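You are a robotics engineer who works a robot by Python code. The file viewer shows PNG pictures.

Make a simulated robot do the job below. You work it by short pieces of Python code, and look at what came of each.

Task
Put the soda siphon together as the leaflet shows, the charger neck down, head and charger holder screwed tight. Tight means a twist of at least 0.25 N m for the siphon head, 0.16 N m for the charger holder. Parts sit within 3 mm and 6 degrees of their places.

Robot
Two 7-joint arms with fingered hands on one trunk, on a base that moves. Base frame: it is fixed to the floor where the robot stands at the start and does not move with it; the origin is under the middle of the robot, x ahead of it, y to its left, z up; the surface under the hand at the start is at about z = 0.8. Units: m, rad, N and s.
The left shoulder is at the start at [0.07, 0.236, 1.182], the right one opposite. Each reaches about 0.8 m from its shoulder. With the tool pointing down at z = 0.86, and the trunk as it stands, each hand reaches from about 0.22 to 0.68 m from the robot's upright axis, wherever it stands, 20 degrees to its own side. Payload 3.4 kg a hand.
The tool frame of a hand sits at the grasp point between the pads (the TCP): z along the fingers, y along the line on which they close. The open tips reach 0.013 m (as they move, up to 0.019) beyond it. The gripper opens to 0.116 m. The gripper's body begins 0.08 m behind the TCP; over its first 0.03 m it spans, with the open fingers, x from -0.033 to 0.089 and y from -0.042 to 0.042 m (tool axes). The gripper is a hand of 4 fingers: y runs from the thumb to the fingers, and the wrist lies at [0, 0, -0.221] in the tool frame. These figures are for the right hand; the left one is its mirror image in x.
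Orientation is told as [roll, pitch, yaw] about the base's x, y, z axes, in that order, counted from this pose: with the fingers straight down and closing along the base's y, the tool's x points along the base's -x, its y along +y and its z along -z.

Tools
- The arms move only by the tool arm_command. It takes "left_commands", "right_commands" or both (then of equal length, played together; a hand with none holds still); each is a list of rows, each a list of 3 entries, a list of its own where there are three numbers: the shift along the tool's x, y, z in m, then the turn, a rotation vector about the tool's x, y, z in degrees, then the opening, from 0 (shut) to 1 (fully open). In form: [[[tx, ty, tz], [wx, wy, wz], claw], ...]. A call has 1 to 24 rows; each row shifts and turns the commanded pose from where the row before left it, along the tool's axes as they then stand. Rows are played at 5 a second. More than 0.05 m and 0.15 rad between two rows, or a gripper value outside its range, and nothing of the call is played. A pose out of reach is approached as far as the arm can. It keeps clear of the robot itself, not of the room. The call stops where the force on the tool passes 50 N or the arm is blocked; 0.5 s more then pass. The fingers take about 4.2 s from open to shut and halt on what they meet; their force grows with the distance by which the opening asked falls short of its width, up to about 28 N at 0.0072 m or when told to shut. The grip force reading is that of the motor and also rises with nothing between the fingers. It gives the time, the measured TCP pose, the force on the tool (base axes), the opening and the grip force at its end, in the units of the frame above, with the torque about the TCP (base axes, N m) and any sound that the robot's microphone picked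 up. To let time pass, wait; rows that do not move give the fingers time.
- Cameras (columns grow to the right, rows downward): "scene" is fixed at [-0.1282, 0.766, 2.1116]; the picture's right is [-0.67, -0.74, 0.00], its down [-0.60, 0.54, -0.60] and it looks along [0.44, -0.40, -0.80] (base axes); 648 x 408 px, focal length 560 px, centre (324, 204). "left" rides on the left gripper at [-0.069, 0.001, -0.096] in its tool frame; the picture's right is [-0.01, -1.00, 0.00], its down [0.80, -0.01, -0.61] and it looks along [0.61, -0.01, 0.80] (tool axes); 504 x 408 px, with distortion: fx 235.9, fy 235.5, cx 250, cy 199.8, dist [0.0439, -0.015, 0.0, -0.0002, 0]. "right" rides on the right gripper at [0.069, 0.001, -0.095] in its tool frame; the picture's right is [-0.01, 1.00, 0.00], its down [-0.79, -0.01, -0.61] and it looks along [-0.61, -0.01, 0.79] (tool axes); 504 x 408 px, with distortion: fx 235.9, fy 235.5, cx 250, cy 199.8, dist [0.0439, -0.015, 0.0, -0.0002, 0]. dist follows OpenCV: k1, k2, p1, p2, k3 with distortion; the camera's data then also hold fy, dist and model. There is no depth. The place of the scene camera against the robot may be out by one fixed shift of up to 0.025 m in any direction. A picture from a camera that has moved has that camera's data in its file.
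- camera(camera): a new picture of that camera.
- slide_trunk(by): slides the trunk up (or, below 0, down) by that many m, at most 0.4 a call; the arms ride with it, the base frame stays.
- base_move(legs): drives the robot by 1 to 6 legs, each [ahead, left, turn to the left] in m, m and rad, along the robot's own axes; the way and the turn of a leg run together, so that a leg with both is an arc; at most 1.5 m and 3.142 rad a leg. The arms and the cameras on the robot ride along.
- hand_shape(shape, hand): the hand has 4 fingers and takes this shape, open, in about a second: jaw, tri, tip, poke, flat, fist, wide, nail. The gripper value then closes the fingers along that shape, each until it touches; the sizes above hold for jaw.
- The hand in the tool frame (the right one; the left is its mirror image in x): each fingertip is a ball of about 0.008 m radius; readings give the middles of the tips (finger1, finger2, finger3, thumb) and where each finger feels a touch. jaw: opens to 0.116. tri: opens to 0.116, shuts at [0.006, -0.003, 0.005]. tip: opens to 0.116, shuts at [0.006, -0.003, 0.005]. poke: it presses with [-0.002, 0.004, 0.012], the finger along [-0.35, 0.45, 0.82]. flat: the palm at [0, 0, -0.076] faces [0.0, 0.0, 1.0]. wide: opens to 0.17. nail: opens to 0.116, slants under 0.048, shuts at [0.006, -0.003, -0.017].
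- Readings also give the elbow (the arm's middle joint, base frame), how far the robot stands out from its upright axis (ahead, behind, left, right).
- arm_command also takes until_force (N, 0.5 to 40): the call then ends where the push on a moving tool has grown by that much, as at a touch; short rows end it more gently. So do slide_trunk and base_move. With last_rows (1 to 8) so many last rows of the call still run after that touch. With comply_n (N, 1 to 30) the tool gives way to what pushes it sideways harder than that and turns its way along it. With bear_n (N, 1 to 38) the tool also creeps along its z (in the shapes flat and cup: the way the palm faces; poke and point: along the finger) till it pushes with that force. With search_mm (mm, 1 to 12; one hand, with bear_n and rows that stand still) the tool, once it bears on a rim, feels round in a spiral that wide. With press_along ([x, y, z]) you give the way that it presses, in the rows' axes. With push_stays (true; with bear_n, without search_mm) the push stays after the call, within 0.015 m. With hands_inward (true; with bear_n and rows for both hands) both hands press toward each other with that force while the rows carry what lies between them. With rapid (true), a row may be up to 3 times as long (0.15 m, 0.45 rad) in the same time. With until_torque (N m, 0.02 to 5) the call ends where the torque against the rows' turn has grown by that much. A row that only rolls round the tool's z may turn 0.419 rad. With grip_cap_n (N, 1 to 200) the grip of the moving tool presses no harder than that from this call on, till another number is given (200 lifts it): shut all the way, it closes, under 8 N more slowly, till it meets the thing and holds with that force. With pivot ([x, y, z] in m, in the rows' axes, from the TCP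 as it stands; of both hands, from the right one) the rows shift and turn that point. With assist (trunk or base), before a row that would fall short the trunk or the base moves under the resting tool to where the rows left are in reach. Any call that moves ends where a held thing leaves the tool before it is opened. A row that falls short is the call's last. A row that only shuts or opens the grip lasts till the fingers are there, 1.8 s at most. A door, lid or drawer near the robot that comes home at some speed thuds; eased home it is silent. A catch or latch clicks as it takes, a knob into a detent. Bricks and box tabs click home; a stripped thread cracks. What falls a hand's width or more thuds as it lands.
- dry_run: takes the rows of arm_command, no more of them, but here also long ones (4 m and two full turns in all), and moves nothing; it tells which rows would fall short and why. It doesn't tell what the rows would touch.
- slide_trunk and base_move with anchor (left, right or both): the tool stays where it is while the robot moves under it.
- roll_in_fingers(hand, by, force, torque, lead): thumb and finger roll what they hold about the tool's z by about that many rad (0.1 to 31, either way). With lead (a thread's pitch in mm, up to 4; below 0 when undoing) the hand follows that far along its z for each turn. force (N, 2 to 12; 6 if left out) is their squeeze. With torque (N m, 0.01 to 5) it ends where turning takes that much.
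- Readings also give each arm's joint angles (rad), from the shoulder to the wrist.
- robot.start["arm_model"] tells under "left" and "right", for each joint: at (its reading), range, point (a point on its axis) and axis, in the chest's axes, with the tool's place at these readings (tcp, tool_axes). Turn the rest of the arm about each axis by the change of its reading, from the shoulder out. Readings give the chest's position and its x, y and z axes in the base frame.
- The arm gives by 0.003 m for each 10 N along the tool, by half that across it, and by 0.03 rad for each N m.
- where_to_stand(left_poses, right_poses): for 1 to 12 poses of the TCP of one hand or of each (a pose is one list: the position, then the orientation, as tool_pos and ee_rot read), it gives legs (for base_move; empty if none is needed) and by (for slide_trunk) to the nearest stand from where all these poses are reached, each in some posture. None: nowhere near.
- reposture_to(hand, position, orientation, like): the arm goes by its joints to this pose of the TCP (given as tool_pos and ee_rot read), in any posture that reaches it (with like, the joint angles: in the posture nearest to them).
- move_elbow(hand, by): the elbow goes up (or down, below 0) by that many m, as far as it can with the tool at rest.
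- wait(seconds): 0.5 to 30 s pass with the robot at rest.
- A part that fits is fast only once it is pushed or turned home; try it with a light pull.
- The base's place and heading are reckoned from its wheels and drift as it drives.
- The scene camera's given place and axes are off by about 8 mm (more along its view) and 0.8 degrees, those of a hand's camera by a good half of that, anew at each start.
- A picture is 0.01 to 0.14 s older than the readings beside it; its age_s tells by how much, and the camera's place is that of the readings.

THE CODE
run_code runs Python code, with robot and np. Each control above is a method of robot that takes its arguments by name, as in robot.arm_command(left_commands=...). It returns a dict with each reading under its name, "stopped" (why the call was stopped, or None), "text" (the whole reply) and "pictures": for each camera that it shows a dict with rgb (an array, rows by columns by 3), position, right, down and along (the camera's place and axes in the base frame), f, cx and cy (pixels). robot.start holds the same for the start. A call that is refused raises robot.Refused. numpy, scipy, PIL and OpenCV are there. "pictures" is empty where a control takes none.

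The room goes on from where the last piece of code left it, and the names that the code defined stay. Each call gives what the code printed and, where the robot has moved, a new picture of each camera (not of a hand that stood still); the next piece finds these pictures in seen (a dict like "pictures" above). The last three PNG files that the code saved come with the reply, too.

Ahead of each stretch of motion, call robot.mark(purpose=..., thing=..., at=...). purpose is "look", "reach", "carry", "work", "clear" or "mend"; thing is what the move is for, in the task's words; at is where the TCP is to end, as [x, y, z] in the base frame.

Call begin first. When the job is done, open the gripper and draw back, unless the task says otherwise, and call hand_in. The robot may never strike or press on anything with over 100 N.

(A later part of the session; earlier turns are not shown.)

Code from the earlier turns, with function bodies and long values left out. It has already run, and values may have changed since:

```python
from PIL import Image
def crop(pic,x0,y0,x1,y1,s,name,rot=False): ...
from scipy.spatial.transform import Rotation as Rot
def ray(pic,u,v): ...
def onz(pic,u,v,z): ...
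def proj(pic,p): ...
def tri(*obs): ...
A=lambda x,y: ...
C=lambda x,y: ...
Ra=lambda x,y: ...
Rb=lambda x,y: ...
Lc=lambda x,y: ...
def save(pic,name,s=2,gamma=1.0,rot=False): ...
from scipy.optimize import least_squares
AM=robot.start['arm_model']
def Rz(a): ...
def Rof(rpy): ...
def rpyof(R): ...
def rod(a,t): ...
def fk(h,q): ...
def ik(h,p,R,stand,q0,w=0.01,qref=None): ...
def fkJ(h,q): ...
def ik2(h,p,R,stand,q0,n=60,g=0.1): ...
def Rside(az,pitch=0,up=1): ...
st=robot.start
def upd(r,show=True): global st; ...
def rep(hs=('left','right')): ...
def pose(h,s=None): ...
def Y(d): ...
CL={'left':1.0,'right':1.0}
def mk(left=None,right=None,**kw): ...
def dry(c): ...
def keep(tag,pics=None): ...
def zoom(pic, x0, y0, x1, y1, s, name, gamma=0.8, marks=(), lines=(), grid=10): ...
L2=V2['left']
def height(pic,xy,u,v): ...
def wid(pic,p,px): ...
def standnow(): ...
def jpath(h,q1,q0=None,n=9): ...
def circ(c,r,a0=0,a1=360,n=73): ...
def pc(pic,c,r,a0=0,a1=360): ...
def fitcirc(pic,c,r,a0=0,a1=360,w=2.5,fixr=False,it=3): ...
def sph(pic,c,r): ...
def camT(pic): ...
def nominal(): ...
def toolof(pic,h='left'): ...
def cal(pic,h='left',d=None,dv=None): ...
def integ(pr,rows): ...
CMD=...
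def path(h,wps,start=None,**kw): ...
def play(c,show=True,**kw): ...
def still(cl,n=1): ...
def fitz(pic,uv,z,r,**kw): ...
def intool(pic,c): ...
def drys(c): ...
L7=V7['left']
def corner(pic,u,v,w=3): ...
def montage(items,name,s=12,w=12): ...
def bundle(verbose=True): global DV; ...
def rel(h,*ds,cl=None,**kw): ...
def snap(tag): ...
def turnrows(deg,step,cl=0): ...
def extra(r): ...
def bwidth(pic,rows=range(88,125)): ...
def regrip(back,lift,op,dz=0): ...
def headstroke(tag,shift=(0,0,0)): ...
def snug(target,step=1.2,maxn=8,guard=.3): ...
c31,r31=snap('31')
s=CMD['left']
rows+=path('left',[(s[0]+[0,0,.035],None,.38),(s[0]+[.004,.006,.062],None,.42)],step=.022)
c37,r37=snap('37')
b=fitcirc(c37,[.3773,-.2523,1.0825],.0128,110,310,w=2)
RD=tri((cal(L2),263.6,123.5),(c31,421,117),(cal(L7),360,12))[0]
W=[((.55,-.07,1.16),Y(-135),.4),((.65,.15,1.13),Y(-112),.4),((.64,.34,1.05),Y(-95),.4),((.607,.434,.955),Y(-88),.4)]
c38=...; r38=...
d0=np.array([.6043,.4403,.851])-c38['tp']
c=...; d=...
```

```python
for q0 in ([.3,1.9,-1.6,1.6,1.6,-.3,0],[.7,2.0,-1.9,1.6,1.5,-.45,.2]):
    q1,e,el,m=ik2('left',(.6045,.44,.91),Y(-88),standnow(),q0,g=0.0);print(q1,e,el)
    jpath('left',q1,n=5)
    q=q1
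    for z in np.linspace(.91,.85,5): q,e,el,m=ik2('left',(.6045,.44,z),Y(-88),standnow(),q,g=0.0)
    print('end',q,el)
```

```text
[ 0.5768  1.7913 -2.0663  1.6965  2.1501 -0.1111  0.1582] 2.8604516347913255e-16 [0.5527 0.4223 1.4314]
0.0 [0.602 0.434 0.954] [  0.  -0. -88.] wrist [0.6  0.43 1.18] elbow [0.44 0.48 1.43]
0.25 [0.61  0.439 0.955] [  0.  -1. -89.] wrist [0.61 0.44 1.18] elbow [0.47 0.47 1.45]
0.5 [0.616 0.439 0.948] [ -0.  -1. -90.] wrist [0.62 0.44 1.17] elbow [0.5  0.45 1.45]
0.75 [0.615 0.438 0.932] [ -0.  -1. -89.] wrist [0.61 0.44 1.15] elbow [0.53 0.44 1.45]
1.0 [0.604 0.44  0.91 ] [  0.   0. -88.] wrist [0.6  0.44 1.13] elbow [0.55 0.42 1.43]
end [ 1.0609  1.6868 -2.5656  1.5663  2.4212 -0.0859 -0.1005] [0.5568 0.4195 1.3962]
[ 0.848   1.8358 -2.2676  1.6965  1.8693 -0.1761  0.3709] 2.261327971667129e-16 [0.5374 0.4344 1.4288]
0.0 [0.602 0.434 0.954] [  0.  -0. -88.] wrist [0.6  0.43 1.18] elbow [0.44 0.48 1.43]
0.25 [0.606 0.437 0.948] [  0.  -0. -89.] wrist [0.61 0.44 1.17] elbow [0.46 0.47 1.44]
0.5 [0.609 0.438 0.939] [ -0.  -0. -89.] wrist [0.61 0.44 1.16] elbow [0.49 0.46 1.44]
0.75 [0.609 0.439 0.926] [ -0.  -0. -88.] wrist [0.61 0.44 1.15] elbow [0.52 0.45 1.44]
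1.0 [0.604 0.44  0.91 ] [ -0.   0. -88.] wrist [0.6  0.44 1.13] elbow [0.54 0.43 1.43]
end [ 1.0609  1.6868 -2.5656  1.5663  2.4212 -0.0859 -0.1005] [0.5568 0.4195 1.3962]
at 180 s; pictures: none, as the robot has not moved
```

```python
def ikel(h,p,R,sw,q0):
    bx,by,hd,hz=standnow();B=Rz(hd);o=np.array([bx,by,1.182+hz]);sh=B@AM[h]['pt'][1]+o;wr=np.array(p)-.221*R[:,2]
    D=np.linalg.norm(wr-sh);n=(wr-sh)/D;a=(.275**2-.305**2+D*D)/(2*D);rr=np.sqrt(.275**2-a*a)
    u=np.array([0,0,1.])-n[2]*n;u/=np.linalg.norm(u);v=np.cross(u,n);el=sh+a*n+rr*(np.cos(sw)*u+np.sin(sw)*v)
    def f(q):
        a_,b,pts=fk(h,q);return np.r_[B@a_+o-p,.3*Rot.from_matrix(B@b@R.T).as_rotvec(),.3*(B@pts[3]+o-el)]
    r=least_squares(f,q0);return r.x,el
for z in (.954,.90,.856):
    print(z);q=np.array(st['left_joint angles'])
    for sw in (80,70,60,50,40,30,20,10,0,-10,-20,-40,-60):
        q,el=ikel('left',(.6045,.44,z),Y(-88),np.radians(sw),q);print('  ',sw,q.round(2),el.round(2))
for z in (.856,.861):
  for yw in (-88,):
    d1=np.array([.6043,.4403,z])-c38['tp']
    for stp in (.012,.006):
        c=rel('left',d1*[1,1,.5],d1,cl=.35,step=stp);c['left_commands']+=still(.35,2);print(z,stp,len(c['left_commands']),drys(c))
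```

```text
0.954
   80 [ 1.82  2.6  -2.32  1.83  1.16 -1.06  0.27] [0.35 0.48 1.33]
   70 [ 1.7   2.5  -2.35  1.83  1.24 -0.94  0.33] [0.37 0.48 1.36]
   60 [ 1.56  2.39 -2.36  1.83  1.32 -0.81  0.38] [0.39 0.49 1.39]
   50 [ 1.42  2.29 -2.35  1.83  1.41 -0.68  0.42] [0.42 0.48 1.41]
   40 [ 1.25  2.19 -2.32  1.83  1.5  -0.55  0.44] [0.45 0.48 1.44]
   30 [ 1.05  2.1  -2.25  1.83  1.61 -0.42  0.45] [0.48 0.46 1.45]
   20 [ 0.79  2.01 -2.12  1.83  1.77 -0.29  0.4 ] [0.51 0.45 1.46]
   10 [ 0.47  1.95 -1.92  1.83  2.09 -0.16  0.19] [0.54 0.43 1.47]
   0 [ 0.06  1.92 -1.64  1.83  3.14 -0.09 -0.75] [0.57 0.4  1.47]
   -10 [-0.35  1.93 -1.35  1.83  4.19 -0.16 -1.69] [0.59 0.37 1.47]
   -20 [-0.72  1.98 -1.1   1.83  4.51 -0.29 -1.9 ] [0.61 0.34 1.46]
   -40 [-1.23  2.15 -0.85  1.83  4.78 -0.55 -1.94] [0.64 0.28 1.44]
   -60 [-1.57  2.35 -0.78  1.83  4.96 -0.81 -1.88] [0.65 0.23 1.39]
0.9
   80 [ 1.97  2.57 -2.48  1.66  1.1  -0.97  0.24] [0.36 0.47 1.3 ]
   70 [ 1.87  2.46 -2.53  1.66  1.18 -0.86  0.31] [0.38 0.47 1.33]
   60 [ 1.76  2.35 -2.57  1.66  1.27 -0.74  0.37] [0.41 0.48 1.35]
   50 [ 1.66  2.23 -2.6   1.66  1.35 -0.63  0.42] [0.43 0.48 1.37]
   40 [ 1.54  2.12 -2.61  1.66  1.44 -0.51  0.46] [0.46 0.47 1.39]
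   30 [ 1.39  2.   -2.59  1.66  1.55 -0.38  0.48] [0.49 0.46 1.4 ]
   20 [ 1.18  1.89 -2.51  1.66  1.69 -0.26  0.46] [0.52 0.45 1.41]
   10 [ 0.83  1.79 -2.29  1.66  1.97 -0.14  0.3 ] [0.55 0.43 1.42]
   0 [ 0.15  1.73 -1.73  1.66  3.14 -0.06 -0.75] [0.57 0.41 1.42]
   -10 [-0.66  1.75 -1.04  1.66  4.31 -0.14 -1.8 ] [0.59 0.38 1.42]
   -20 [-1.12  1.84 -0.7   1.66  4.59 -0.26 -1.96] [0.61 0.35 1.41]
   -40 [-1.54  2.07 -0.53  1.66  4.84 -0.51 -1.96] [0.64 0.3  1.39]
   -60 [-1.78  2.3  -0.55  1.66  5.02 -0.74 -1.87] [0.64 0.24 1.35]
0.856
   80 [ 2.1   2.55 -2.6   1.5   1.07 -0.9   0.21] [0.38 0.45 1.28]
   70 [ 2.02  2.44 -2.68  1.5   1.16 -0.79  0.27] [0.4  0.46 1.3 ]
   60 [ 1.95  2.33 -2.75  1.5   1.25 -0.69  0.33] [0.42 0.47 1.32]
   50 [ 1.89  2.21 -2.83  1.5   1.34 -0.58  0.38] [0.44 0.47 1.33]
   40 [ 1.82  2.09 -2.9   1.5   1.44 -0.47  0.42] [0.47 0.46 1.35]
   30 [ 1.76  1.97 -2.97  1.5   1.56 -0.36  0.44] [0.5  0.46 1.36]
   20 [ 1.71  1.84 -3.04  1.5   1.72 -0.24  0.42] [0.52 0.44 1.37]
   10 [ 1.68  1.72 -3.13  1.5   2.02 -0.14  0.24] [0.55 0.43 1.38]
   0 [ 1.91  1.6  -3.48  1.5   3.14 -0.07 -0.75] [0.57 0.41 1.38]
   -10 [ 1.41  1.47 -3.1   1.5   4.26 -0.14 -1.73] [0.59 0.38 1.38]
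   -20 [ 1.4   1.35 -3.21  1.5   4.56 -0.24 -1.91] [0.61 0.36 1.37]
   -40 [ 1.29  1.1  -3.36  1.5   4.84 -0.47 -1.92] [0.63 0.31 1.35]
   -60 [ 1.16  0.86 -3.5   1.5   5.03 -0.69 -1.83] [0.63 0.25 1.32]
0.856 0.012 12 ['left hand would fall short: row 9 (row 9: joint 3 at its end (1 is at the shoulder); short by 0.009 m and 0.0 rad; another posture of the arm reaches the last pose; with assist the robot looks for a place from which the rows are in reach)']
0.856 0.006 20 ['left hand would fall short: row 17 (row 17: joint 3, 5 at its end (1 is at the shoulder); short by 0.008 m and 0.0 rad; another posture of the arm reaches the last pose; with assist the robot looks for a place from which the rows are in reach)']
0.861 0.012 11 ['left hand would fall short: row 8 (row 8: joint 3 at its end (1 is at the shoulder); short by 0.007 m and 0.0 rad; another posture of the arm reaches the last pose; with assist the robot looks for a place from which the rows are in reach)']
0.861 0.006 19 ['left hand would fall short: row 17 (row 17: joint 3, 5 at its end (1 is at the shoulder); short by 0.005 m and 0.0 rad; another posture of the arm reaches the last pose; with assist the robot looks for a place from which the rows are in reach)']
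at 180 s; pictures: scene
```

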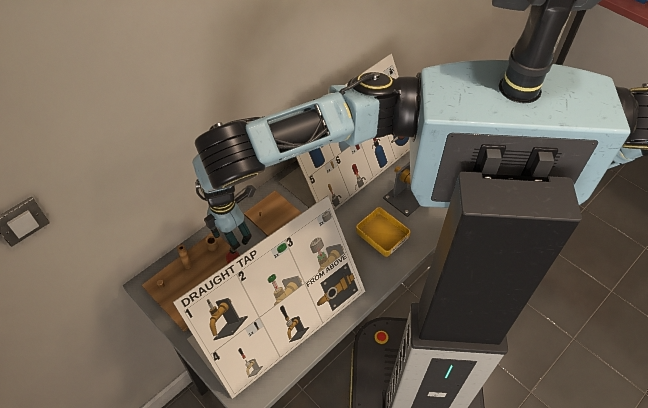

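```python
robot.mark(purpose='reach',thing='charger holder',at=[0.6043,0.440,0.851])
r=play(rel('left',(.0004,.0055,-.014),cl=.36,step=.008))
r=upd(robot.slide_trunk(by=-0.09,anchor='right'));extra(r)
CMD['left']=(CMD['left'][0]+[0,0,-.09],CMD['left'][1])
c39,r39=snap('39');print(c39['tp'],CMD['left'][0]);a=fitcirc(c39,RD,.012,w=4);print(a,intool(c39,a[0]))
zoom(c39,190,110,330,280,6,'a.png',gamma=.7,lines=[pc(c39,a[0],a[1]),pc(c39,a[0]-[0,0,.0065],.0172),pc(c39,[*a[0][:2],.811],.0172)])
Image.fromarray(np.hstack([r38['rgb'],r39['rgb']])).save('b.png')
```

```text
t 181.1 stopped None base [0.1583, 0.104, -0.81] chest [0.1604, 0.1, 1.4083]
  left p [0.6058 0.4389 0.9398] rpy [  0.1  -0.2 -87.9] F [0.6, 0.2, 0.1] T [0.01, -0.02, 0.02] w 0.0421 gf 0.0 
     q [ 1.35  2.2  -2.4   1.8   1.46 -0.56  0.45] el [0.4458, 0.4801, 1.4187]
  extra {'right_touch': [[0.0196, 0.0465, 0.0009], [-0.0186, 0.0467, 0.003], [-0.0194, -0.0469, 0.005], [0.0193, -0.0449, 0.0044]], "left joints allow a turn about the tool's z of": [3.491, -2.618]}
t 183.1 stopped None base [0.1583, 0.104, -0.81] chest [0.1617, 0.0986, 1.3202]
  left p [0.6057 0.44   0.8496] rpy [  0.1  -0.2 -87.9] F [-0.1, 0.2, 0.2] T [-0.01, -0.01, -0.01] w 0.0422 gf 0.0 
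     q [ 1.36  2.2  -2.4   1.79  1.45 -0.56  0.44] el [0.4463, 0.4791, 1.3303]
  right p [ 0.3757 -0.2522  0.9106] rpy [ -0.7 -74.9  23.3] F [-0.4, -0.8, -0.4] T [-0.01, -0.03, -0.04] w 0.0875 gf 23.9 
     q [ 0.93  0.95 -1.97  1.63  0.67  0.58 -1.38] el [-0.0145, -0.3552, 1.2015]
  extra {'right_touch': [[0.0189, 0.0467, 0.0012], [-0.0187, 0.0464, 0.0028], [-0.0193, -0.047, 0.0051], [0.0181, -0.0468, 0.0047]]}
[]
[0.6041 0.4404 0.8502] [0.6074 0.4395 0.851 ]
(array([0.6044, 0.4383, 0.8771]), np.float64(0.011653670242912683), array([258.6428, 228.4304]), np.float64(4.4729746778778e-05)) [-0.0022  0.0002 -0.0269]
at 183 s; pictures: scene, left, a.png, b.png
```

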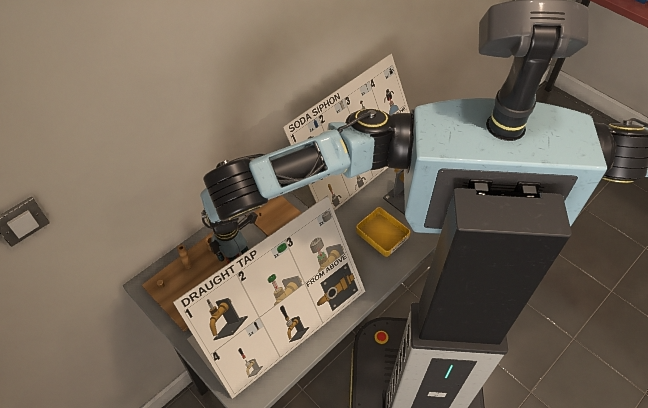

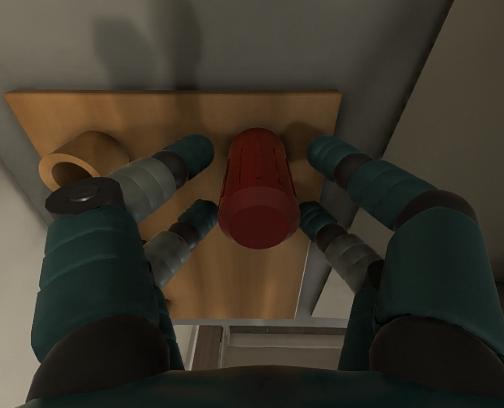

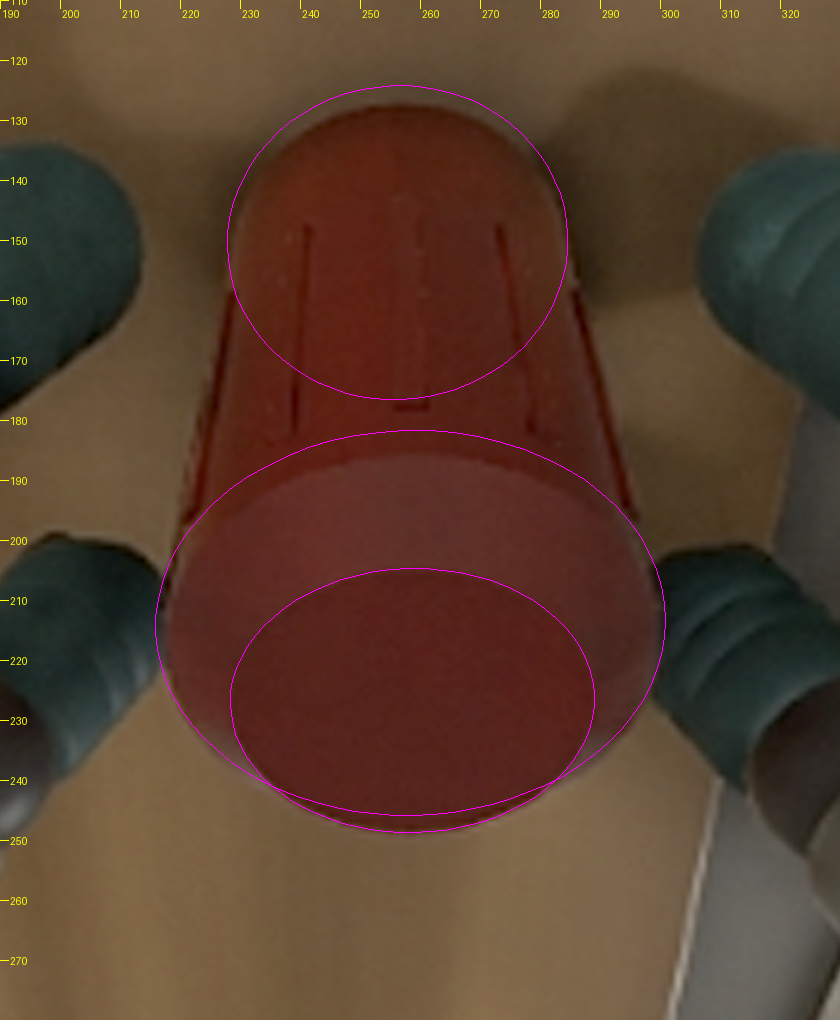

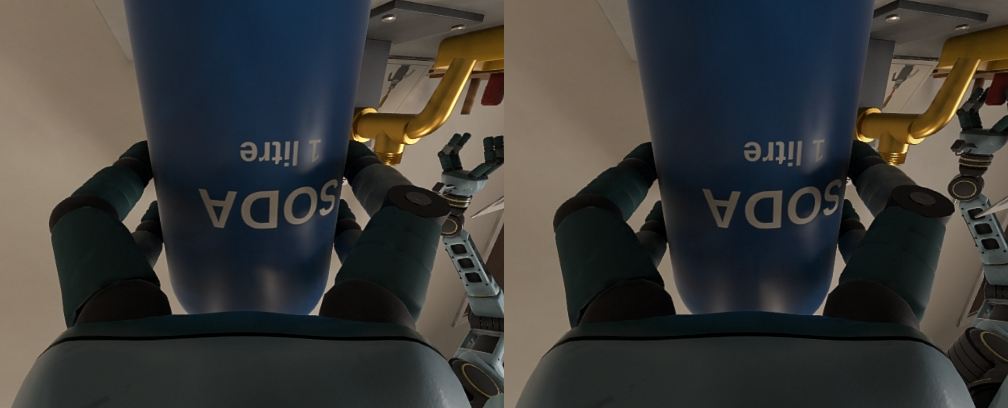

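```python
r=play({'left_commands':[[[-.0006,0,0],[0,0,0],.3]]+still(0,2)},grip_cap_n=14);print(st['left_fingertips'])
c40,r40=snap('40');a=fitz(c40,(258.6,229.5),.875,.012,w=3);print(a,intool(c40,a[0]))
b=fitcirc(c40,a[0]-[0,0,.063],.0172,-150,-30,fixr=True);print(b,intool(c40,b[0]))
zoom(c40,190,110,330,280,6,'a.png',gamma=.7,lines=[pc(c40,a[0],.012),pc(c40,a[0]-[0,0,.005],.0172),pc(c40,b[0],.0172)])
p0=CMD['left'][0]
WH=[(p0+[0,0,.06],Y(-88)),((.625,.42,1.0),Y(-88)),((.668,.33,1.10),Y(-87)),((.65,.15,1.16),Y(-83)),((.55,-.07,1.19),Y(-72)),((.405,-.235,1.185),Y(-58))]
print(drys(mk(left=WH,n=24)))
```

```text
t 185.3 stopped None base [0.1583, 0.104, -0.81] chest [0.1618, 0.0987, 1.3202]
  left p [0.6061 0.4395 0.849 ] rpy [  0.1  -0.2 -87.9] F [0.0, -1.0, -0.8] T [-0.01, -0.01, 0.03] w 0.0119 gf 10.1 
     q [ 1.36  2.2  -2.41  1.8   1.45 -0.56  0.45] el [0.4436, 0.479, 1.3293]
  extra {'left_mean force': [-0.01, 0.18, 0.16], 'left_touch': [[-0.0141, 0.0087, 0.0035], [0.0155, 0.0079, 0.0046], [0.0132, -0.0089, 0.0037], [-0.0153, -0.0086, 0.0043]], 'right_mean force': [-0.68, -0.95, -0.11], 'right_touch': [[0.0199, 0.047, 0.0023], [-0.0194, 0.0468, 0.0026], [-0.0192, -0.0473, 0.0058], [0.0186, -0.0463, 0.0054]], "left joints allow a turn about the tool's z of": [3.491, -2.618]}
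[[-0.0187, 0.0116, 0.0043], [0.0185, 0.0122, 0.0034], [0.0195, -0.0127, 0.0034], [-0.0188, -0.0125, 0.0037]]
(array([0.6047, 0.4396, 0.8763]), array([258.735 , 231.4654]), np.float64(7.4178437818909e-05)) [ 0.0002  0.0001 -0.0262]
(array([0.6044, 0.4385, 0.8133]), 0.0172, array([257.0184, 156.152 ]), np.float64(9.220056056984463e-05)) [-0.0006 -0.0004  0.0368]
['every row is in reach']
at 185 s; pictures: scene, left, a.png
```

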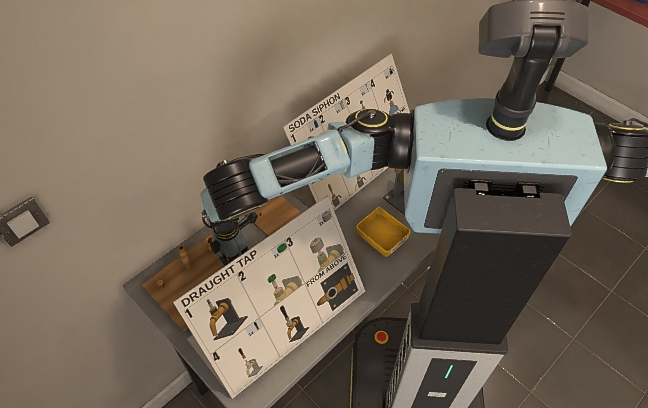

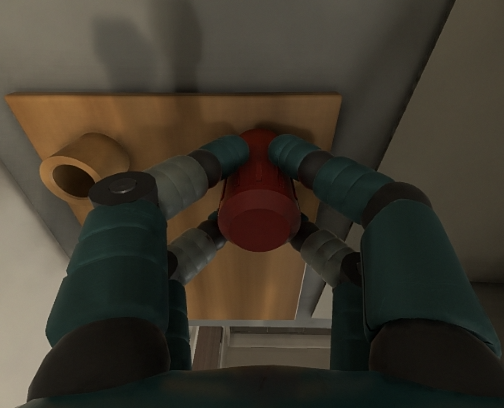

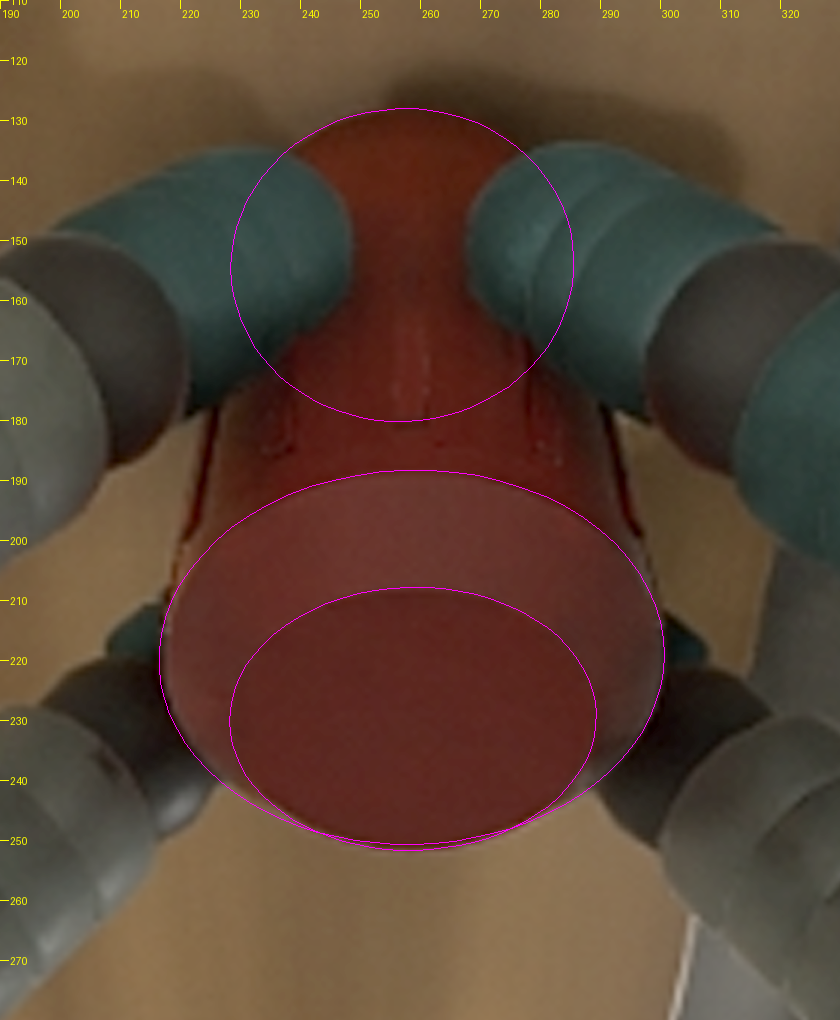

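```python
robot.mark(purpose='carry',thing='charger holder',at=[0.377,-0.2525,1.11])
WH2=WH+[((.377,-.2525,1.172),Y(-55))]
d=drys(mk(left=WH2,n=24));print(d)
if d==['every row is in reach']:
    c=mk(left=WH2,step=.043);print(len(c['left_commands']));play(c)
    c41,r41=snap('41');print(c41['tp'])
    a=fitz(c41,(258.7,231.5),c41['tp'][2]+.026,.012,w=3);print(intool(c41,a[0]))
    b=fitcirc(c41,a[0]-[0,0,.063],.0172,-100,-10,fixr=True);print(b,intool(c41,b[0]))
    SK=np.array([.377,-.2525,1.0825])
    zoom(c41,215,80,300,150,12,'a.png',gamma=.8,lines=[pc(c41,SK,.0128),pc(c41,SK-[0,0,.02],.017),pc(c41,SK-[0,0,.033],.0243),pc(c41,b[0],.0172)])
```

```text
['every row is in reach']
24
t 191.4 stopped None base [0.1583, 0.104, -0.81] chest [0.1616, 0.0956, 1.3182]
  left p [ 0.3734 -0.2519  1.1719] rpy [ -0.1  -0.2 -54.9] F [-1.0, 0.4, 0.0] T [0.05, 0.0, -0.01] w 0.0118 gf 14.4 
     q [ 1.66  0.01 -1.42  1.47  1.64 -1.72  2.9 ] el [0.5496, -0.0032, 1.3456]
  extra {'left_touch': [[-0.0143, 0.0096, 0.0044], [0.0153, 0.0077, 0.004], [0.0139, -0.0107, 0.0043], [-0.0155, -0.0078, 0.0041]], 'right_touch': [[0.0193, 0.0471, 0.0012], [-0.019, 0.047, 0.0034], [-0.0189, -0.047, 0.0049], [0.0186, -0.0463, 0.0048]], "left joints allow a turn about the tool's z of": [5.76, -0.175]}
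[ 0.3746 -0.2527  1.1736]
[ 0.0001 -0.0001 -0.0267]
(array([ 0.3746, -0.2538,  1.1373]), 0.0172, array([257.3587, 156.2041]), np.float64(7.91409984601827e-05)) [-0.0008 -0.0006  0.0363]
at 191 s; pictures: scene, left, a.png
```

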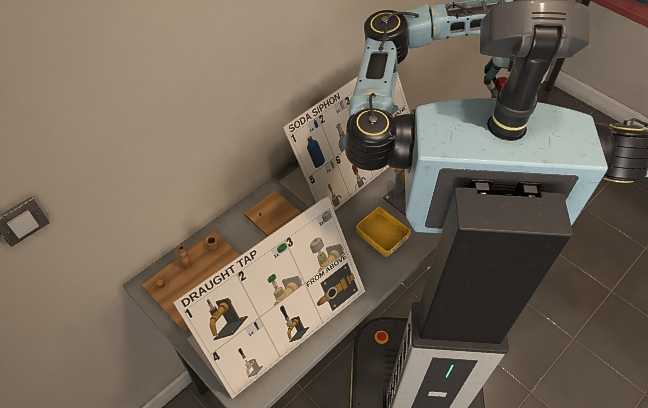

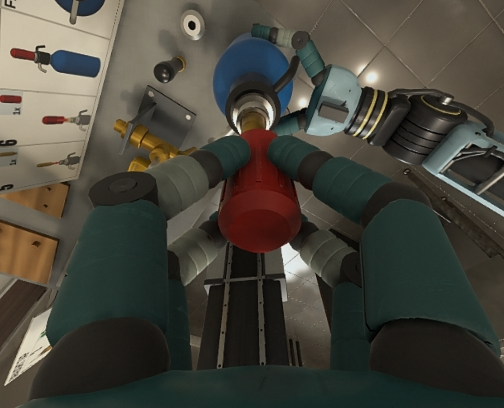

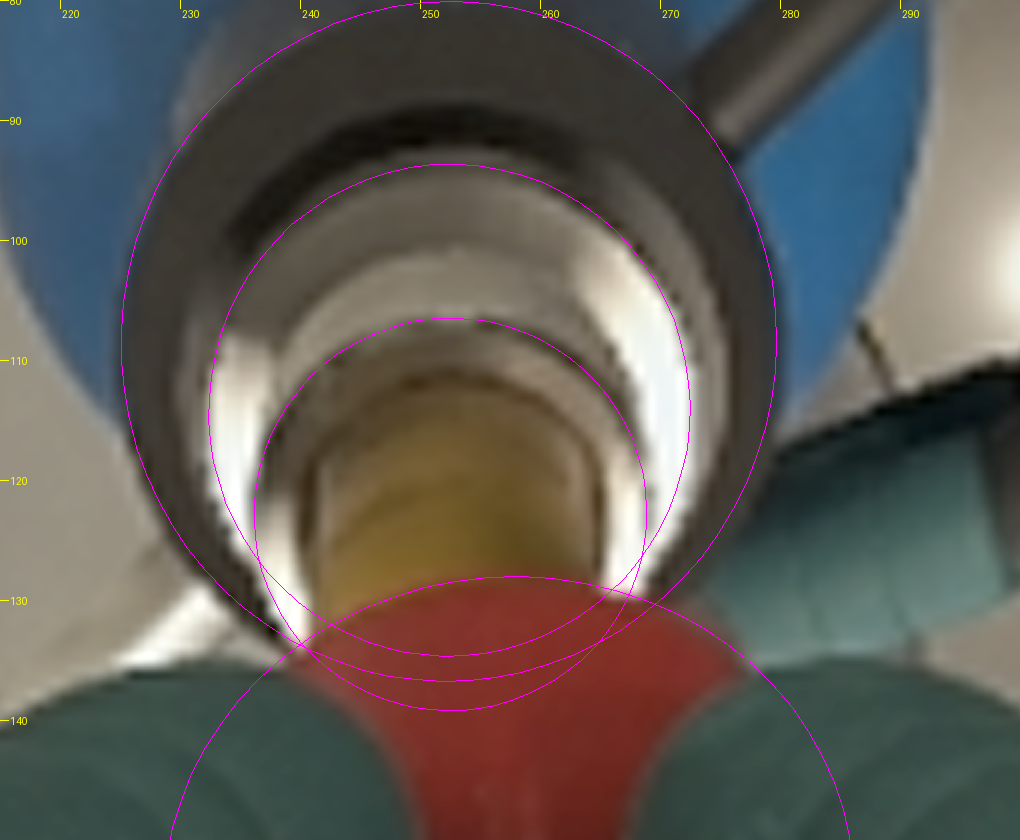

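```python
r=play(rel('left',(.002,.001,-.01),(.002,.001,-.048),step=.008))
c42,r42=snap('42');print(c42['tp'])
a=fitz(c42,(258.7,231.5),c42['tp'][2]+.026,.012,w=3);print(intool(c42,a[0]))
b=fitcirc(c42,a[0]-[0,0,.063],.0172,-100,-10,fixr=True,w=1.5);print(b,intool(c42,b[0]))
k=fitcirc(c42,SK-[0,0,.02],.0172,-150,40,w=1.5);print(k)
zoom(c42,210,85,305,155,11,'a.png',gamma=.8,lines=[pc(c42,[*b[0][:2],1.0625],.0172),pc(c42,[*b[0][:2],1.0495],.0243),pc(c42,b[0],.0172)])
```

```text
t 193.5 stopped None base [0.1583, 0.104, -0.81] chest [0.1615, 0.097, 1.3193]
  left p [ 0.3775 -0.2509  1.1234] rpy [ -0.1  -0.1 -54.9] F [0.6, 0.8, 0.2] T [-0.04, -0.02, -0.01] w 0.0118 gf 14.6 
     q [ 1.58  0.03 -1.5   1.51  1.57 -1.64  2.9 ] el [0.5534, 0.0024, 1.3228]
  extra {'left_touch': [[-0.0137, 0.0093, 0.0039], [0.0154, 0.0087, 0.0044], [0.0141, -0.0096, 0.0038], [-0.0147, -0.0085, 0.0034]], 'right_touch': [[0.0199, 0.0477, 0.0024], [-0.0199, 0.0465, 0.0031], [-0.0178, -0.0469, 0.0047], [0.018, -0.0466, 0.005]], "left joints allow a turn about the tool's z of": [5.76, 0.0]}
[ 0.3785 -0.2507  1.1236]
[ 0.0001 -0.0001 -0.0267]
(array([ 0.3787, -0.2516,  1.0873]), 0.0172, array([257.0084, 156.1822]), np.float64(8.93833840703677e-05)) [-0.0008 -0.0004  0.0363]
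(array([ 0.3772, -0.2521,  1.0625]), np.float64(0.017280467152207366), array([258.4134, 140.2147]), np.float64(7.722157977727712e-05))
at 194 s; pictures: scene, left, a.png
```

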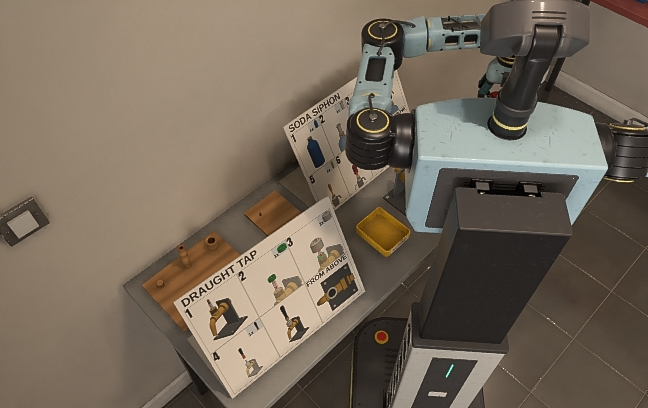

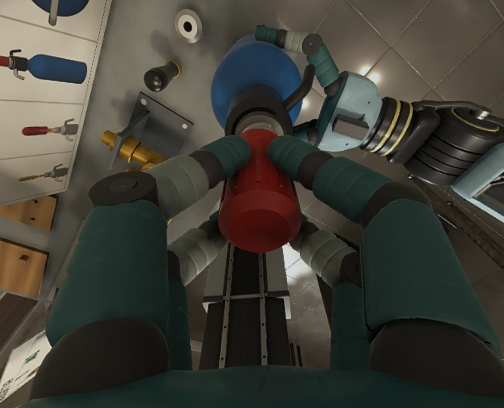

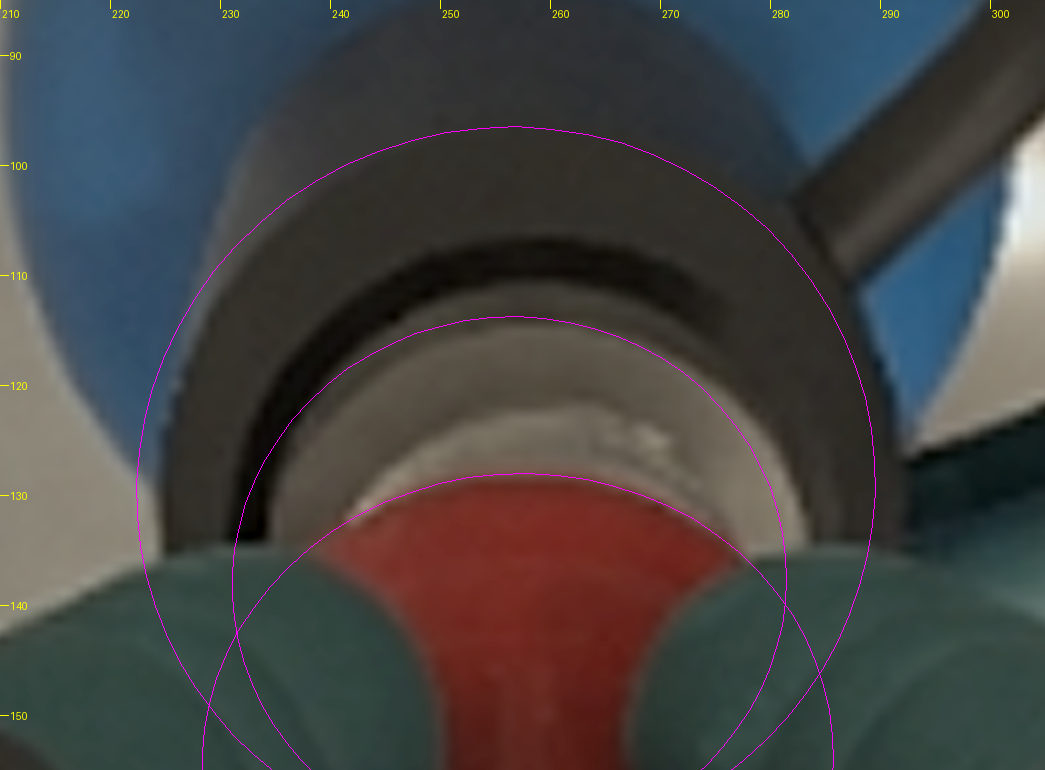

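```python
r=play(rel('left',(-.0014,-.0007,-.001),(-.0014,-.0007,-.024),step=.002),until_force=3)
c43,r43=snap('43');print(c43['tp'])
a=fitz(c43,(258.7,231.5),c43['tp'][2]+.026,.012,w=3);print(a[0],intool(c43,a[0]))
b=fitcirc(c43,a[0]-[0,0,.063],.0172,-100,-10,fixr=True,w=1.5);print(b,intool(c43,b[0]))
zoom(c43,210,85,305,155,11,'a.png',gamma=.8,lines=[pc(c43,[*b[0][:2],1.0625],.0172),pc(c43,[*b[0][:2],1.0495],.0243),pc(c43,b[0],.0172)])
```

```text
resync left [-0.0003  0.0019  0.0079] stopped in row 13 (left hand): the force on the tool changed by as much as was asked; the commanded pose now lies on the row's line, as far along as the tool got
t 196.6 stopped stopped in row 13 (left hand): the force on the tool changed by as much as was asked; the commanded pose now lies on the row's line, as far along as the tool got base [0.1583, 0.104, -0.81] chest [0.1613, 0.0962, 1.321]
  left p [ 0.3773 -0.2503  1.1079] rpy [ -0.1  -0.1 -54.9] F [1.1, 0.8, -0.8] T [0.03, -0.02, -0.01] w 0.0108 gf 13.9 
     q [ 1.57  0.03 -1.53  1.5   1.56 -1.61  2.9 ] el [0.5529, -0.0009, 1.322]
  extra {'left_touch': [[-0.014, 0.0089, 0.0035], [0.0148, 0.0079, 0.0045], [0.0136, -0.0093, 0.0048], [-0.0151, -0.0079, 0.0047]], 'right_touch': [[0.0189, 0.0471, 0.002], [-0.0194, 0.0474, 0.0038], [-0.0185, -0.0476, 0.0059], [0.018, -0.046, 0.0055]], "left joints allow a turn about the tool's z of": [5.76, 0.0], 'stopped in row 13 (left hand)': "the force on the tool changed by as much as was asked; the commanded pose now lies on the row's line, as far along as the tool got"}
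[ 0.377  -0.2533  1.1087]
[ 0.3768 -0.2536  1.1355] [-0.0001 -0.0003 -0.0268]
(array([ 0.3774, -0.254 ,  1.0725]), 0.0172, array([256.6255, 156.3339]), np.float64(5.738266037538277e-05)) [-0.0007 -0.0001  0.0362]
at 197 s; pictures: scene, left, a.png
```

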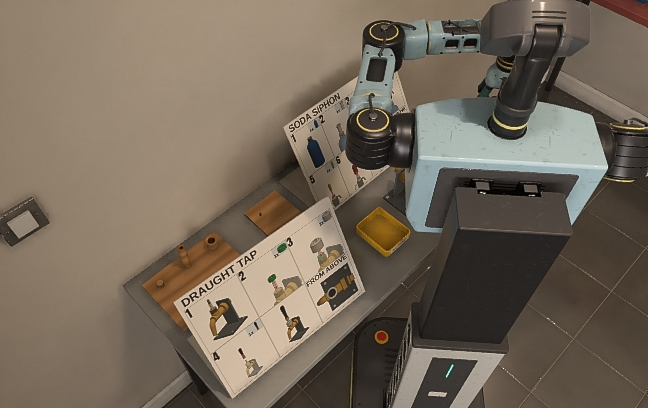

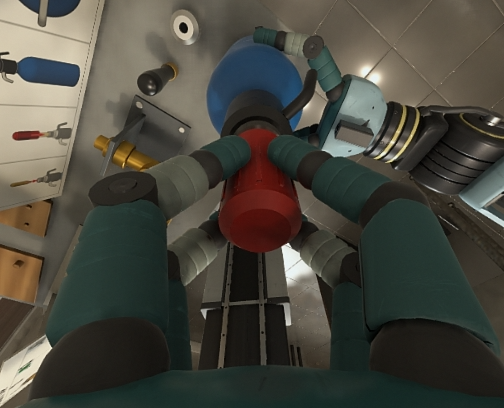

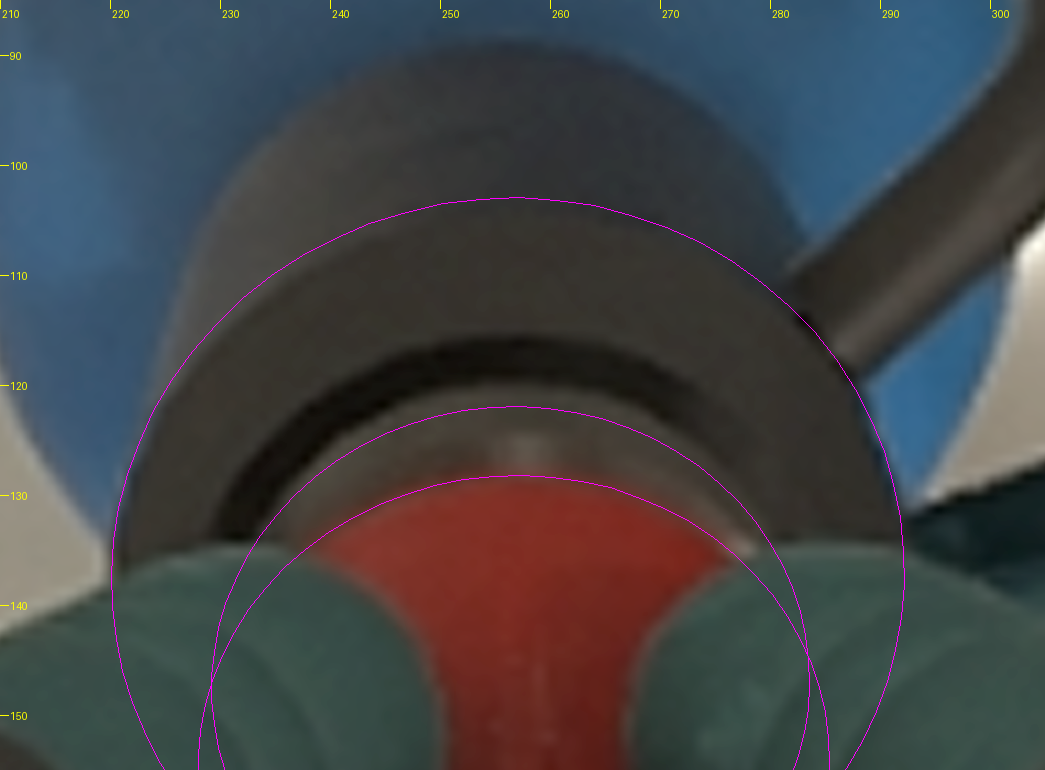

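```python
robot.mark(purpose='work',thing='charger holder',at=[0.377,-0.2525,1.101])
def holdermeas(tag,save=True):
    c,_=snap(tag)
    a=fitz(c,(258.7,231.5),c['tp'][2]+.026,.012,w=4);print('tcp',c['tp'],'top',a[0],intool(c,a[0]))
    b=a[0]-[0,0,.063]
    if save: zoom(c,205,80,310,160,10,'a.png',gamma=.8,lines=[pc(c,[*b[:2],1.0625],.0172),pc(c,[*b[:2],1.0495],.0243),pc(c,b,.0172)])
    return c
def hturn(step):
    for k in range(2):
        r=play({'left_commands':turnrows(163,step)},show=False,bear_n=3,until_torque=.17)
        print(r['clock'],r['stopped'],r['left_tool_pos'],np.degrees(r['left_ee_rot']).round(1),'F',r['left_ft_force'],'T',r['left_wrist_torque'],r['right_wrist_torque'],r['left_joint angles'][6]);extra(r)
        if r['stopped'] or r['left_wrist_torque'][2]>.11: break
    return r
r=hturn(10);c44=holdermeas('44')
```

```text
200.5 None [0.3764, -0.2515, 1.1073] [ -0.2   0.2 142. ] F [0.6, -2.9, 1.0] T [0.0, 0.0, 0.02] [-0.07, -0.01, -0.03] 0.054
["left joints allow a turn about the tool's z of: [2.967, -2.967]"]
204.5 None [0.377, -0.2523, 1.1069] [ -0.1   0.2 -20.9] F [0.4, 0.4, 1.8] T [0.02, -0.03, 0.04] [-0.06, -0.07, -0.03] -2.794
["left joints allow a turn about the tool's z of: [0.175, -5.934]"]
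tcp [ 0.3772 -0.2515  1.1069] top [ 0.3773 -0.2521  1.134 ] [-0.0002 -0.0005 -0.027 ]
at 204 s; pictures: scene, left, a.png
```

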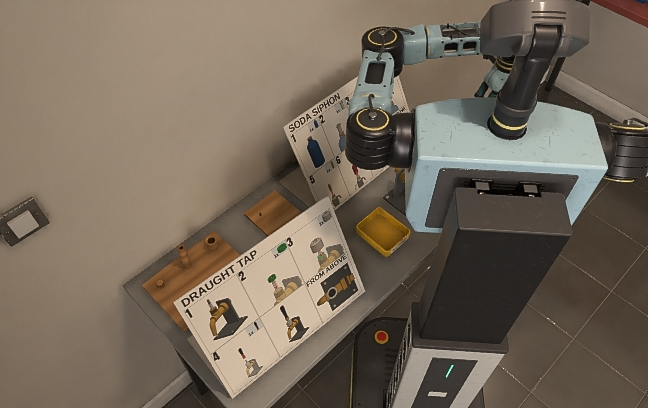

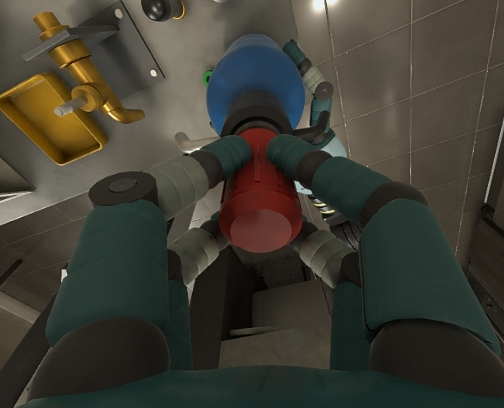

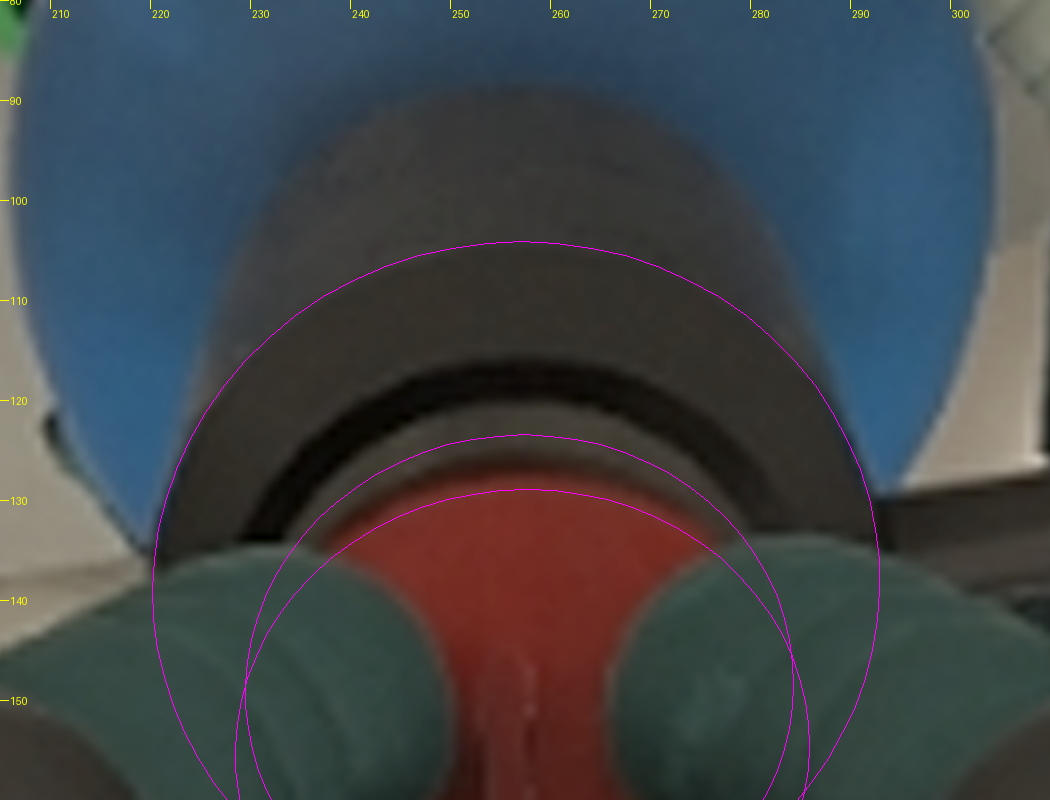

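```python
def hstroke(tag,step=8):
    rows=regrip(326,0,.29)
    r=play({'left_commands':rows+still(0,2)},show=False,grip_cap_n=13);print(r['stopped'],r['left_grip_width'],r['left_grip_force'],r['left_wrist_torque'],r.get('left_mean force'),r.get('left_touch'),r['left_joint angles'][6])
    if r['stopped'] or not .008<r['left_grip_width']<.018: return r
    r=hturn(step);holdermeas(tag);return r
r=hstroke('45')
```

```text
None 0.0133 10.8 [-0.01, 0.01, -0.01] [-0.16, 0.4, -0.41] [[-0.0143, 0.0092, 0.0041], [0.0139, 0.0087, 0.0041], [0.0145, -0.0097, 0.004], [-0.0142, -0.0078, 0.0033]] 2.859
216.4 None [0.3776, -0.2522, 1.1039] [ -0.1  -0.1 142.1] F [0.3, 0.4, 4.1] T [-0.01, -0.01, 0.01] [-0.05, -0.01, -0.04] 0.037
["left joints allow a turn about the tool's z of: [2.967, -2.967]"]
resync left [ 0.0008 -0.0021 -0.0049] None
221.2 None [0.3781, -0.2524, 1.103] [  0.2   0.1 -20.7] F [0.7, 1.3, 2.7] T [0.03, 0.02, 0.04] [-0.03, -0.04, -0.04] -2.798
["left joints allow a turn about the tool's z of: [0.175, -5.934]"]
tcp [ 0.3759 -0.2512  1.1036] top [ 0.3757 -0.2514  1.1326] [ 0.0001 -0.0001 -0.029 ]
at 221 s; pictures: scene, left, a.png
```

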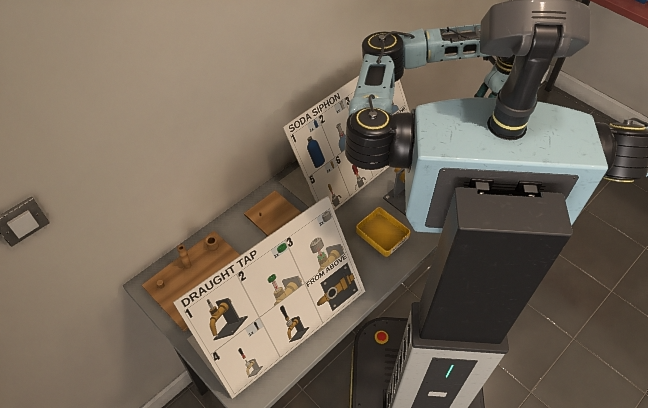

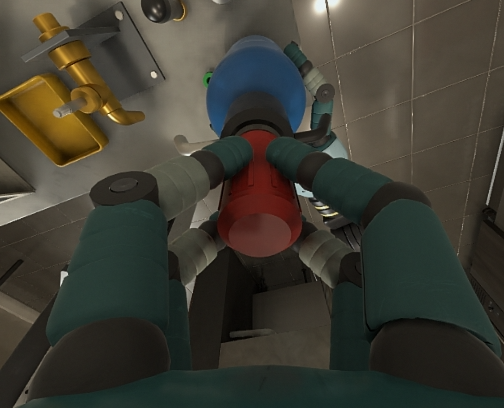

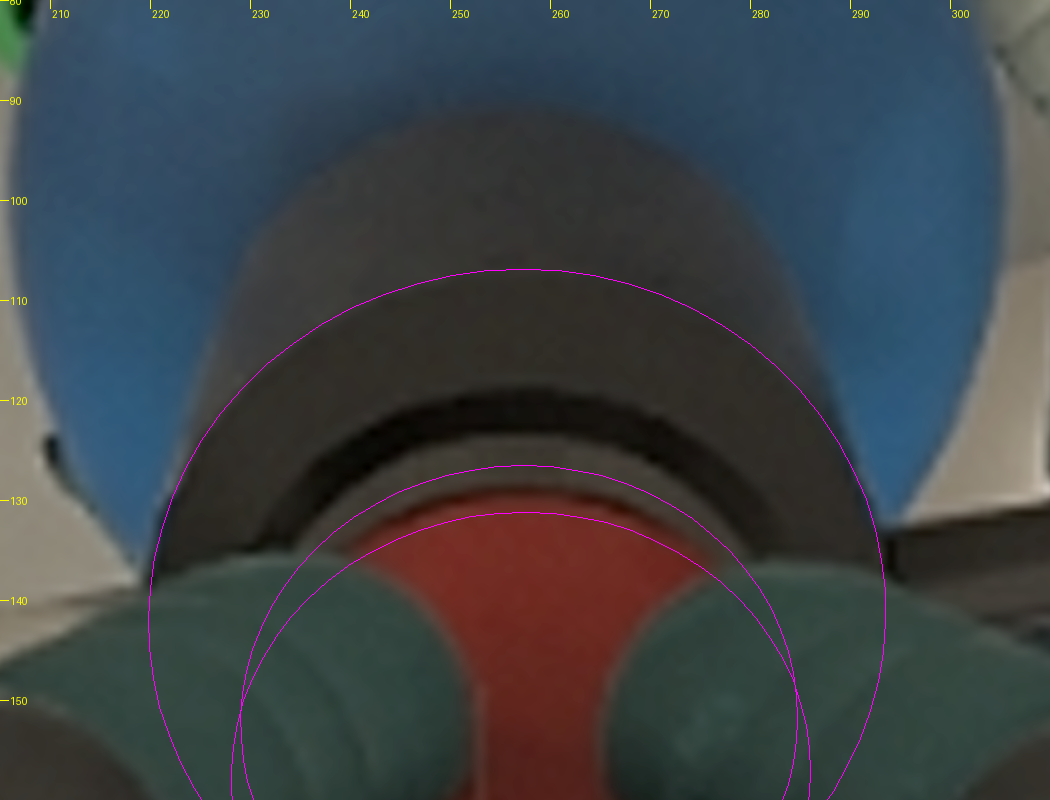

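```python
r=hstroke('46',7)
```

```text
None 0.0068 8.9 [-0.02, 0.04, -0.05] [-0.55, -1.66, 0.06] [[-0.0132, 0.0099, 0.0035], [0.0135, 0.0123, 0.0047], [0.0139, -0.0083, 0.0044], [-0.0147, -0.0038, 0.0041]] 2.871
at 228 s; pictures: scene, left
```

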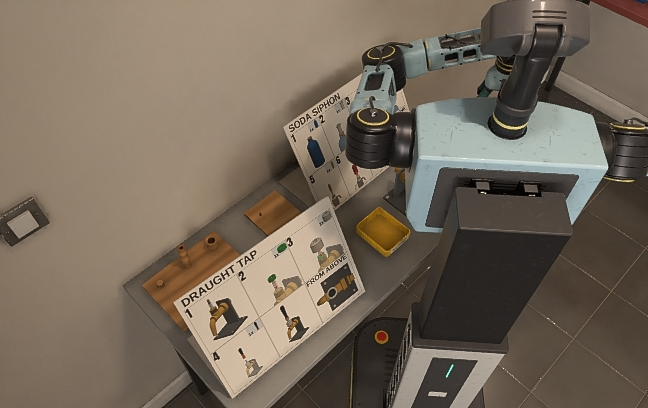

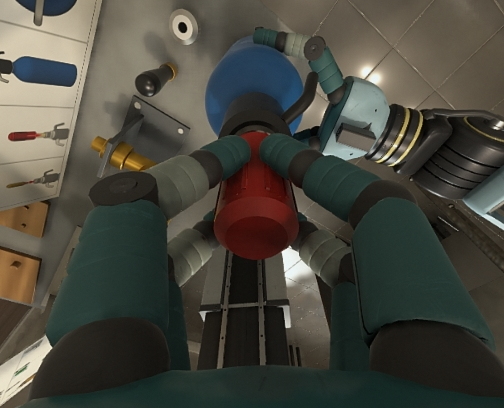

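```python
rep(['left']);print(st['left_fingertips'])
c,_=snap('46');a=fitz(c,(256,240),c['tp'][2]+.03,.012,w=3);print(c['tp'],a,intool(c,a[0]))
zoom(c,190,90,330,280,6,'a.png',gamma=.7,lines=[pc(c,a[0],.012),pc(c,a[0]-[0,0,.005],.0172),pc(c,a[0]-[0,0,.063],.0172)])
```

```text
t 228.0 stopped None base [0.1583, 0.104, -0.81] chest [0.1609, 0.0953, 1.321]
  left p [ 0.3776 -0.2526  1.1022] rpy [  0.1   0.  -54.7] F [-0.2, -2.0, 0.0] T [-0.02, 0.04, -0.05] w 0.0068 gf 8.9 
     q [ 1.34 -0.   -1.33  1.5   1.31 -1.79  2.87] el [0.5438, 0.0008, 1.2664]
  extra {'left_mean force': [-0.55, -1.66, 0.06], 'left_touch': [[-0.0132, 0.0099, 0.0035], [0.0135, 0.0123, 0.0047], [0.0139, -0.0083, 0.0044], [-0.0147, -0.0038, 0.0041]], 'right_mean force': [0.37, 1.28, 0.29], 'right_touch': [[0.0198, 0.0473, 0.001], [-0.0186, 0.0467, 0.0017], [-0.0191, -0.0473, 0.0048], [0.0181, -0.0469, 0.0055]], "left joints allow a turn about the tool's z of": [5.76, -0.175]}
[[-0.0192, 0.0115, 0.0047], [0.0186, 0.0137, 0.0036], [0.0191, -0.0122, 0.0031], [-0.0193, -0.0087, 0.0046]]
[ 0.3781 -0.2529  1.1028] (array([ 0.3786, -0.2515,  1.1325]), array([255.7677, 239.1929]), np.float64(5.947825780701615e-05)) [ 0.0008  0.0013 -0.0298]
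at 228 s; pictures: a.png
```

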